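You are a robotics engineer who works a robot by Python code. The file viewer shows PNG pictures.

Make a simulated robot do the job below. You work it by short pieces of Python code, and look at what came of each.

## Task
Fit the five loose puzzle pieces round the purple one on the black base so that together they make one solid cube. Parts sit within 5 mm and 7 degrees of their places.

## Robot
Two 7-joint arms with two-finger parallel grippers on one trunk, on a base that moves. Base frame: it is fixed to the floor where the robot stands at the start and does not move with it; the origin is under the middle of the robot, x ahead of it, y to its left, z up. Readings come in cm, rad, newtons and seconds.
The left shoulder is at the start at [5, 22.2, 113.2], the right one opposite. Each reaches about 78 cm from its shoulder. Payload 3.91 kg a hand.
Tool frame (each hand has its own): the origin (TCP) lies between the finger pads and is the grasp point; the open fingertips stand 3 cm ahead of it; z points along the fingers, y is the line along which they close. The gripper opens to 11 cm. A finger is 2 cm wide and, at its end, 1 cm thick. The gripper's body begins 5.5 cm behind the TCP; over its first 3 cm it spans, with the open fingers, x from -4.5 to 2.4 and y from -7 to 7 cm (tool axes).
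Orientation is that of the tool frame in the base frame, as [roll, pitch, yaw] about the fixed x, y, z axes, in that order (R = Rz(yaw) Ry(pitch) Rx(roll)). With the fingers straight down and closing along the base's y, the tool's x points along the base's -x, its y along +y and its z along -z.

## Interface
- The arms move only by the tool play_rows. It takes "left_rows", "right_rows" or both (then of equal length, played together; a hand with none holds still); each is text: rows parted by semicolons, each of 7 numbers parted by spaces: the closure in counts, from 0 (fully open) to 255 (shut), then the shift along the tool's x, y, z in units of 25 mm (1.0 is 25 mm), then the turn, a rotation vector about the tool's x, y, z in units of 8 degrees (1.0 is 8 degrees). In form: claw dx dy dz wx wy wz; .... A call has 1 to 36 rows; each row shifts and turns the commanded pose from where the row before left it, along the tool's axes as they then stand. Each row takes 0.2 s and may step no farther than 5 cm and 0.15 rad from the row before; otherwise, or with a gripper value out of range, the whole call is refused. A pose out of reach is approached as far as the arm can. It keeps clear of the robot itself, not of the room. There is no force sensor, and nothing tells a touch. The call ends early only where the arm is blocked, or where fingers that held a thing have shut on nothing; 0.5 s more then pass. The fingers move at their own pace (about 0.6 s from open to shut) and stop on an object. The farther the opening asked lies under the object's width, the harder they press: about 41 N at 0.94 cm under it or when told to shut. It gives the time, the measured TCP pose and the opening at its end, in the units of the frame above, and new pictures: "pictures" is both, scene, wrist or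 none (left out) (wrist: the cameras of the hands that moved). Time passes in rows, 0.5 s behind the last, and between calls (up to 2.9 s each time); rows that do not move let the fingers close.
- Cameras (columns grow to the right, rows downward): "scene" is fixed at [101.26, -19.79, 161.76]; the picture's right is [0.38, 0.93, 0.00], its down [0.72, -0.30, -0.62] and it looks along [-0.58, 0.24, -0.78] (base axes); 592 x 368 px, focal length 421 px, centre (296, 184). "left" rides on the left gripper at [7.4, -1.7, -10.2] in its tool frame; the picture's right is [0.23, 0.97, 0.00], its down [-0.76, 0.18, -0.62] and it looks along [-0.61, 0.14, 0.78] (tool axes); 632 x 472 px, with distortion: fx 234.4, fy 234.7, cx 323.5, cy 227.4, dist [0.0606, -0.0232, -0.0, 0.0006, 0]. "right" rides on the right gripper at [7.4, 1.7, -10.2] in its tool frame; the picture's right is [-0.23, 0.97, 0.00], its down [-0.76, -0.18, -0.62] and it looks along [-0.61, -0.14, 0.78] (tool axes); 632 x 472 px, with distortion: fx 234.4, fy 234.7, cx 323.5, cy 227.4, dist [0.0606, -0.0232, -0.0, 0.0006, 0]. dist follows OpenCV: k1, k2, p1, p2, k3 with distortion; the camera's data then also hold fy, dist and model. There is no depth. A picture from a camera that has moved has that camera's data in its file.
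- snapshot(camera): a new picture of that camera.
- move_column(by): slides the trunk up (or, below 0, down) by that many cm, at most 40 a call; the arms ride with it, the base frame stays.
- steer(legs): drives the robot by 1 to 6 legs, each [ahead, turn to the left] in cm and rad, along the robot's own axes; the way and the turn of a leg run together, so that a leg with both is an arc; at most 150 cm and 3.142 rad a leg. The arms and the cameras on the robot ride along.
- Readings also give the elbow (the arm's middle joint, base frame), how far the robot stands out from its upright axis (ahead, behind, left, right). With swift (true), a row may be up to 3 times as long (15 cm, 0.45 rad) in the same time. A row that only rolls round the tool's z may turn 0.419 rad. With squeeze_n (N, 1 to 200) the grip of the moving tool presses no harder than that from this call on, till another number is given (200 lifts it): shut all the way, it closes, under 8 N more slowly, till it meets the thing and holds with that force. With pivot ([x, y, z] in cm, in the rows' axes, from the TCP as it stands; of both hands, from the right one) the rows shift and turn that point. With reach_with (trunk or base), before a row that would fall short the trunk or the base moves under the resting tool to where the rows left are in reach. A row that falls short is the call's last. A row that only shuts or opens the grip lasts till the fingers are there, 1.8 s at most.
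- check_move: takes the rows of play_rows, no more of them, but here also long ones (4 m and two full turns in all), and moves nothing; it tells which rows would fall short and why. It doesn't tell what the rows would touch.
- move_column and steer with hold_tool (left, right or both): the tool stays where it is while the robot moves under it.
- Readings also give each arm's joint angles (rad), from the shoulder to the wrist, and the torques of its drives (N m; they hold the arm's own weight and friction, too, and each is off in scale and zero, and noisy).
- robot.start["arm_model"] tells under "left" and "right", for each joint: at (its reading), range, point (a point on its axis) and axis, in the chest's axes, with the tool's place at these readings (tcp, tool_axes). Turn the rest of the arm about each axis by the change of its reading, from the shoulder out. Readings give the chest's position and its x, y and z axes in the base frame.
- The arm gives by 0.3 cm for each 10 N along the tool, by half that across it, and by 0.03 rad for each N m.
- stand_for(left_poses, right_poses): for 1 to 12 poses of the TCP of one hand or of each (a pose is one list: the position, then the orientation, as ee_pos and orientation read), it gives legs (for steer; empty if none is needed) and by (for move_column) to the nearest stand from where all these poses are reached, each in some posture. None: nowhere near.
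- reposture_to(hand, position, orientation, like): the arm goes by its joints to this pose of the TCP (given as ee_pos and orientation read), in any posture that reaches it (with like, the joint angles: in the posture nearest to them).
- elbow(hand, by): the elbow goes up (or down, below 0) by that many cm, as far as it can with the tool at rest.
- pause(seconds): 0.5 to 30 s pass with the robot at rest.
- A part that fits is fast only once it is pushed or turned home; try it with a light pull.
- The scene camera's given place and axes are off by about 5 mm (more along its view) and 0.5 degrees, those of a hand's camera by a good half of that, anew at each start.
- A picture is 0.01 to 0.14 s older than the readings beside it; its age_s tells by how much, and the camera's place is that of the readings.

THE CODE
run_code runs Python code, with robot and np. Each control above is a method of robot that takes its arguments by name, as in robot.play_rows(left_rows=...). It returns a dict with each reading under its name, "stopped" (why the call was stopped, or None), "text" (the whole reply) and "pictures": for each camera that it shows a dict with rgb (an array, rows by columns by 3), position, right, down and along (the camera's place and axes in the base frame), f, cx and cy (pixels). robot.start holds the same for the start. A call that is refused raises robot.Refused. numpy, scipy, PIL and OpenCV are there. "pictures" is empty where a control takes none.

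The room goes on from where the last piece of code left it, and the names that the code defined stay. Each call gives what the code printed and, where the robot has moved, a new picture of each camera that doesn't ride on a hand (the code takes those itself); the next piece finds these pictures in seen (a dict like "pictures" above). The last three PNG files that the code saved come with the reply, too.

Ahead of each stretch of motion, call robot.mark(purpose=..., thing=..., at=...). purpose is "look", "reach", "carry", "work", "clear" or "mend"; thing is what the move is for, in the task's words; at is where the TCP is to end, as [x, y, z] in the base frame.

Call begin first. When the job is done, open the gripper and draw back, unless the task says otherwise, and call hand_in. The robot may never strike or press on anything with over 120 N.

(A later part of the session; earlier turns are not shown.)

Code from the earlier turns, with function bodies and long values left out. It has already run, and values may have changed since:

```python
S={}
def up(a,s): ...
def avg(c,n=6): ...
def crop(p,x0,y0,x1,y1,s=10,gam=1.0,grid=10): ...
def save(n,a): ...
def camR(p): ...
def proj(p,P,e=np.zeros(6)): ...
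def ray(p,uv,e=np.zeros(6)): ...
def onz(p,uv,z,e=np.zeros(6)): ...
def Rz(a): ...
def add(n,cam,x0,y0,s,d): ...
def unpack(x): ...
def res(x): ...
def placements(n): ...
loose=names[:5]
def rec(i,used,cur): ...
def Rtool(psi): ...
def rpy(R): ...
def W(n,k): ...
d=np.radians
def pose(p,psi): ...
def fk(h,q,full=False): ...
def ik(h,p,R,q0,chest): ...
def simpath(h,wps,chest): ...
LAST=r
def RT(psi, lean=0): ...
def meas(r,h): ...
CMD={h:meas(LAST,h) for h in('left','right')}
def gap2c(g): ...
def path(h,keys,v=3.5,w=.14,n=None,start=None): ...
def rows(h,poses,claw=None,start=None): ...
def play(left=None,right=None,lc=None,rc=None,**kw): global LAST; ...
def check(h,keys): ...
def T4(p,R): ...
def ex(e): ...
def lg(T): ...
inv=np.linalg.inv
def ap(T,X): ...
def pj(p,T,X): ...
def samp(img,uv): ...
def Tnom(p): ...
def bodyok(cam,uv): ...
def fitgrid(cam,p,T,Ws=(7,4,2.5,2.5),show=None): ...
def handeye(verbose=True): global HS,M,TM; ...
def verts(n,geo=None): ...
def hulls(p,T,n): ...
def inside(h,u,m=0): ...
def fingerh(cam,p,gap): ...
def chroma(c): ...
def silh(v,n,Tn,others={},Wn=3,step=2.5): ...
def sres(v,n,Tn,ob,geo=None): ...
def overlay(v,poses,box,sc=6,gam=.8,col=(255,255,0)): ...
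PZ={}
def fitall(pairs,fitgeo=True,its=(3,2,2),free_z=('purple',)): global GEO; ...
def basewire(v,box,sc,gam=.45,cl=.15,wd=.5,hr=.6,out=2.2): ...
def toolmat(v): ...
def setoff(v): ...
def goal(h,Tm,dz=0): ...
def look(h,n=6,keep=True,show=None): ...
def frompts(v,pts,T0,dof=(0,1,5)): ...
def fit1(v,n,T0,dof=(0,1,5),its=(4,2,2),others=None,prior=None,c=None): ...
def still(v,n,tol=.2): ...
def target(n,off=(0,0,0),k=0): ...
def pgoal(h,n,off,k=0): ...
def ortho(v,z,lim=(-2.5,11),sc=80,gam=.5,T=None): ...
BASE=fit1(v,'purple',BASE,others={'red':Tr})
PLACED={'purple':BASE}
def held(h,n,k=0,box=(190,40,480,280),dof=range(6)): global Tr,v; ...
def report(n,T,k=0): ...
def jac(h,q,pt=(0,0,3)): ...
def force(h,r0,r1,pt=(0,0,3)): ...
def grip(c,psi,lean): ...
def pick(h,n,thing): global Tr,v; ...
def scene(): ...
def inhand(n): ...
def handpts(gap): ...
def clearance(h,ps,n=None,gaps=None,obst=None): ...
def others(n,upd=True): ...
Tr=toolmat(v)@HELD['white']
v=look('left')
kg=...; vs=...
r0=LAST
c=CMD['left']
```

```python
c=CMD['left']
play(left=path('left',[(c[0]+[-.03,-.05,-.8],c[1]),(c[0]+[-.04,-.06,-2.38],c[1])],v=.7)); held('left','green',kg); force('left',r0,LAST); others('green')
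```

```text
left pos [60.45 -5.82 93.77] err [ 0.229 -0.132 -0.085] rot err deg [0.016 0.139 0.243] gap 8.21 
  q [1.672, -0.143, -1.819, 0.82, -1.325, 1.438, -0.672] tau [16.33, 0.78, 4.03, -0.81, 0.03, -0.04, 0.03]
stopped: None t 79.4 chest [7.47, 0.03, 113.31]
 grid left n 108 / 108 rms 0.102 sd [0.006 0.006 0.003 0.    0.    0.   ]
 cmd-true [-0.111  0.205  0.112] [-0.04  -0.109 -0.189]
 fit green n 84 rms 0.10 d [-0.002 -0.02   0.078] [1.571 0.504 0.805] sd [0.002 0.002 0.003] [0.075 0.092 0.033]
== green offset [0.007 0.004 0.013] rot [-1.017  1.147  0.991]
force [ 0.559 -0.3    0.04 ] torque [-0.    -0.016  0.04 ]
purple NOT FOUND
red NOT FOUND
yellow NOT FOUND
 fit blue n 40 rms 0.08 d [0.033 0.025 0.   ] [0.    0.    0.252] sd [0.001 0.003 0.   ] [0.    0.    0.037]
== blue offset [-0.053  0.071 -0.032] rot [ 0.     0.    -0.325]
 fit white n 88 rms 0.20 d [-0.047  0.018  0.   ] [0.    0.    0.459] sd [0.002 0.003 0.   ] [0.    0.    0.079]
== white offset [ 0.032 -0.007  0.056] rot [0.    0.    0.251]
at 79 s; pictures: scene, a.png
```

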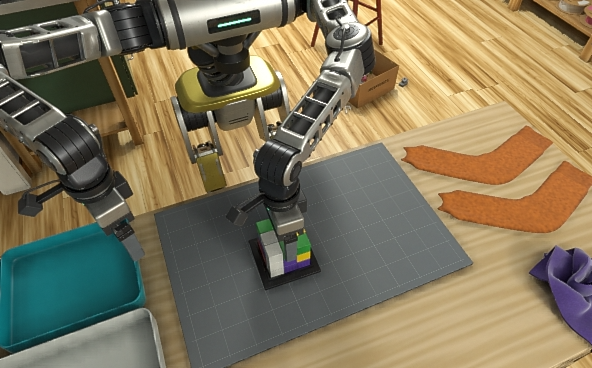

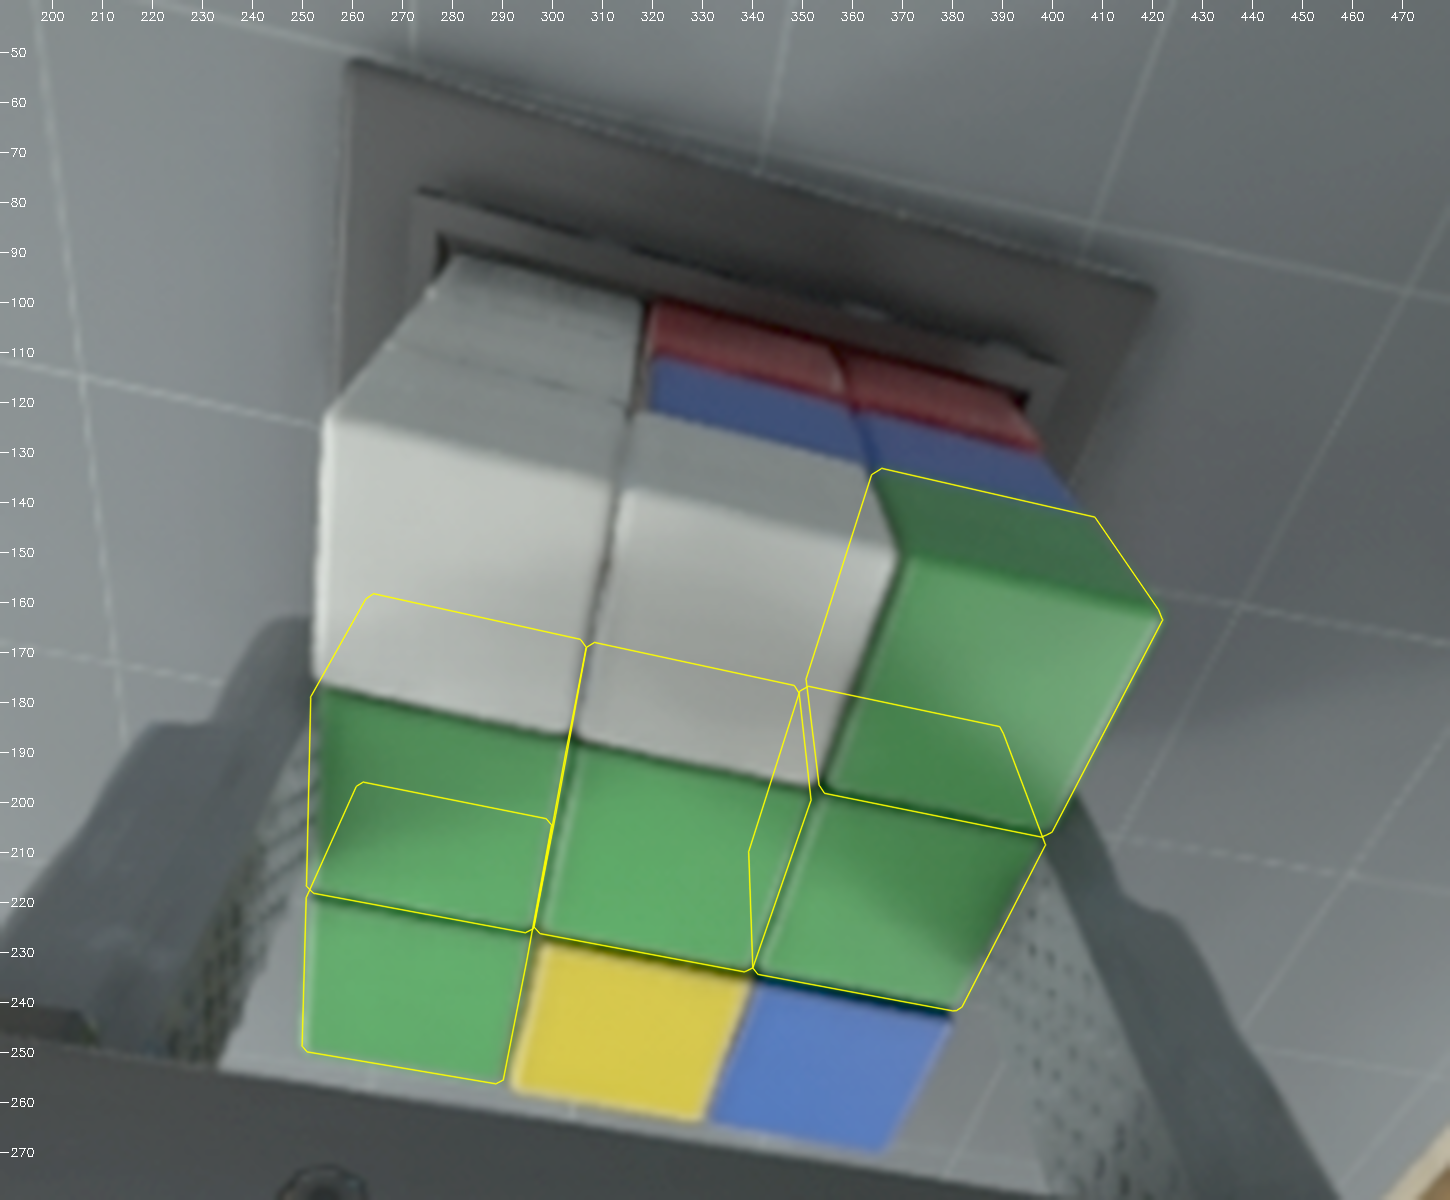

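```python
c=CMD['left']; end=np.array([46,10,109.])
robot.mark(purpose='clear',thing='green puzzle piece',at=end.tolist())
play(left=[c],lc=0); v=look('left')
T=fit1(v,'green',target('green',k=kg),dof=(0,1,2,5),others=PLACED); report('green',T,kg); PLACED['green']=PZ['green']=T
ps=path('left',[(c[0]+[0,0,5],c[1]),(c[0]+[-3,3,9],c[1]),(end,RT(d(60)))],v=2.5)
t=robot.check_move(left_rows=rows('left',ps)[0])['text']; print(len(ps),t)
assert 'every row' in t and clearance('left',ps).min()>.8
play(left=ps); vs=scene()
for n in PLACED:
    T=fit1(vs,n,PLACED[n],others=PLACED,its=(2,2))
    if T is not None and n!='purple': report(n,T,kg if n=='green' else 0)
ideal={n:target(n) for n in loose}; ideal['purple']=BASE
save('a.png',np.hstack([crop(vs['p'],240,200,325,295,8),overlay(vs,ideal,(240,200,325,295),8)]))
save('b.png',np.vstack([up(S['scene']['rgb'],1.5),up(vs['p']['rgb'],1.5)]))
```

```text
left pos [60.53 -5.87 93.62] err [ 0.309 -0.182 -0.235] rot err deg [0.016 0.139 0.243] gap 10.99 
  q [1.67, -0.143, -1.82, 0.82, -1.326, 1.436, -0.672] tau [16.67, 0.75, 4.32, -0.68, 0.05, -0.15, 0.06]
stopped: None t 79.9 chest [7.48, 0.03, 113.3]
 grid left n 101 / 102 rms 0.116 sd [0.007 0.008 0.004 0.    0.    0.   ]
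 cmd-true [-0.111  0.2    0.231] [-0.04  -0.128 -0.188]
 fit green n 113 rms 0.42 d [ 0.02   0.001 -0.062] [0.    0.    0.382] sd [0.011 0.006 0.018] [0.    0.    0.126]
== green offset [-0.001  0.02  -0.062] rot [0.    0.    0.382]
14 every row is in reach
clear [ 1.3  1.4  3.   4.7  6.3  7.5  8.6  9.7 10.7 11.8 12.8 14.1 15.  15.5]
left pos [ 45.95   9.84 108.86] err [-0.05 -0.16 -0.14] rot err deg [-0.004  0.108  0.194] gap 10.99 
  q [2.032, 0.569, -1.634, 1.838, -1.143, 1.648, -0.819] tau [12.05, -1.23, 5.13, -1.94, 0.1, -0.02, 0.08]
stopped: None t 83.1 chest [7.46, 0.04, 113.29]
purple NOT FOUND
red NOT FOUND
yellow NOT FOUND
blue NOT FOUND
 fit white n 22 rms 0.21 d [-0.045 -0.048  0.   ] [ 0.     0.    -0.245] sd [0.019 0.018 0.   ] [0.    0.    0.569]
== white offset [0.029 0.06  0.056] rot [ 0.     0.    -0.453]
 fit green n 31 rms 0.17 d [0.022 0.051 0.   ] [ 0.    0.   -0.47] sd [0.012 0.011 0.   ] [0.    0.    0.201]
== green offset [-0.052  0.042 -0.062] rot [ 0.     0.    -0.088]
at 83 s; pictures: scene, a.png, b.png
```

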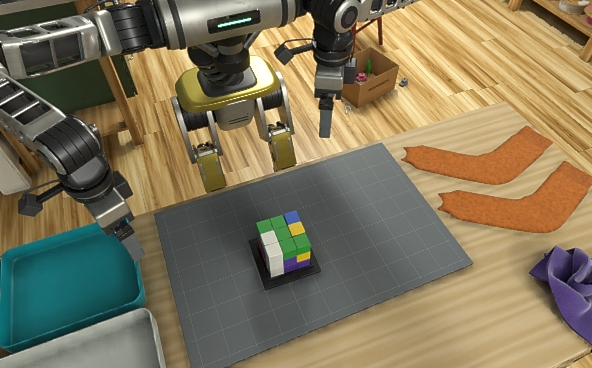

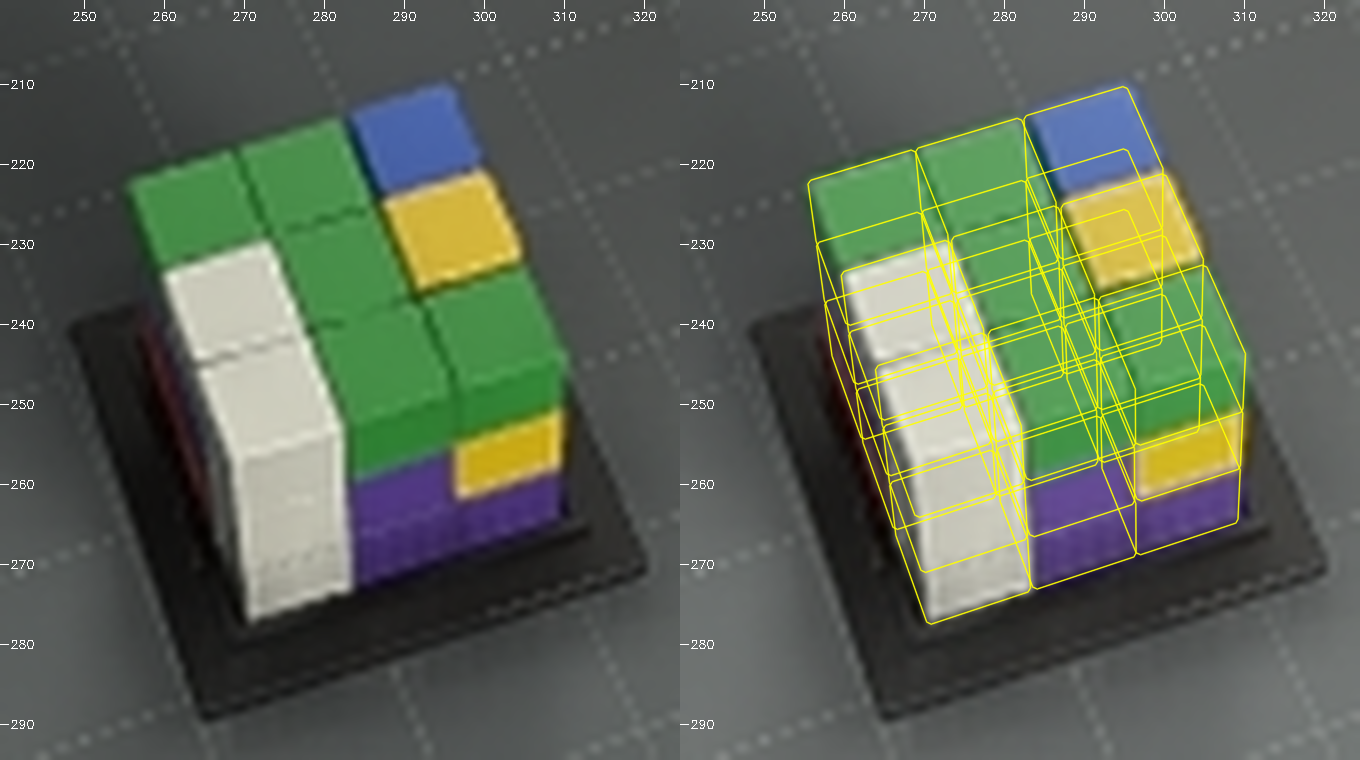

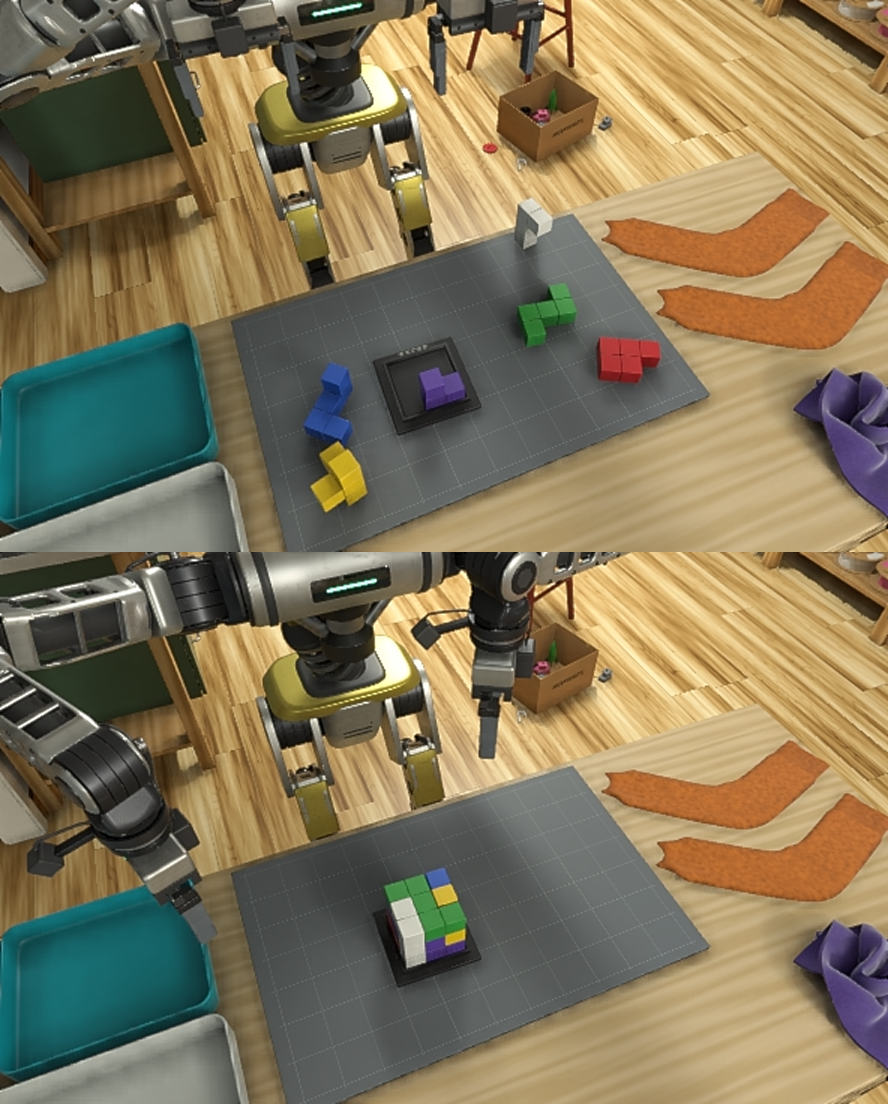

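Request:
hand_in()

```text
Handed in.
```

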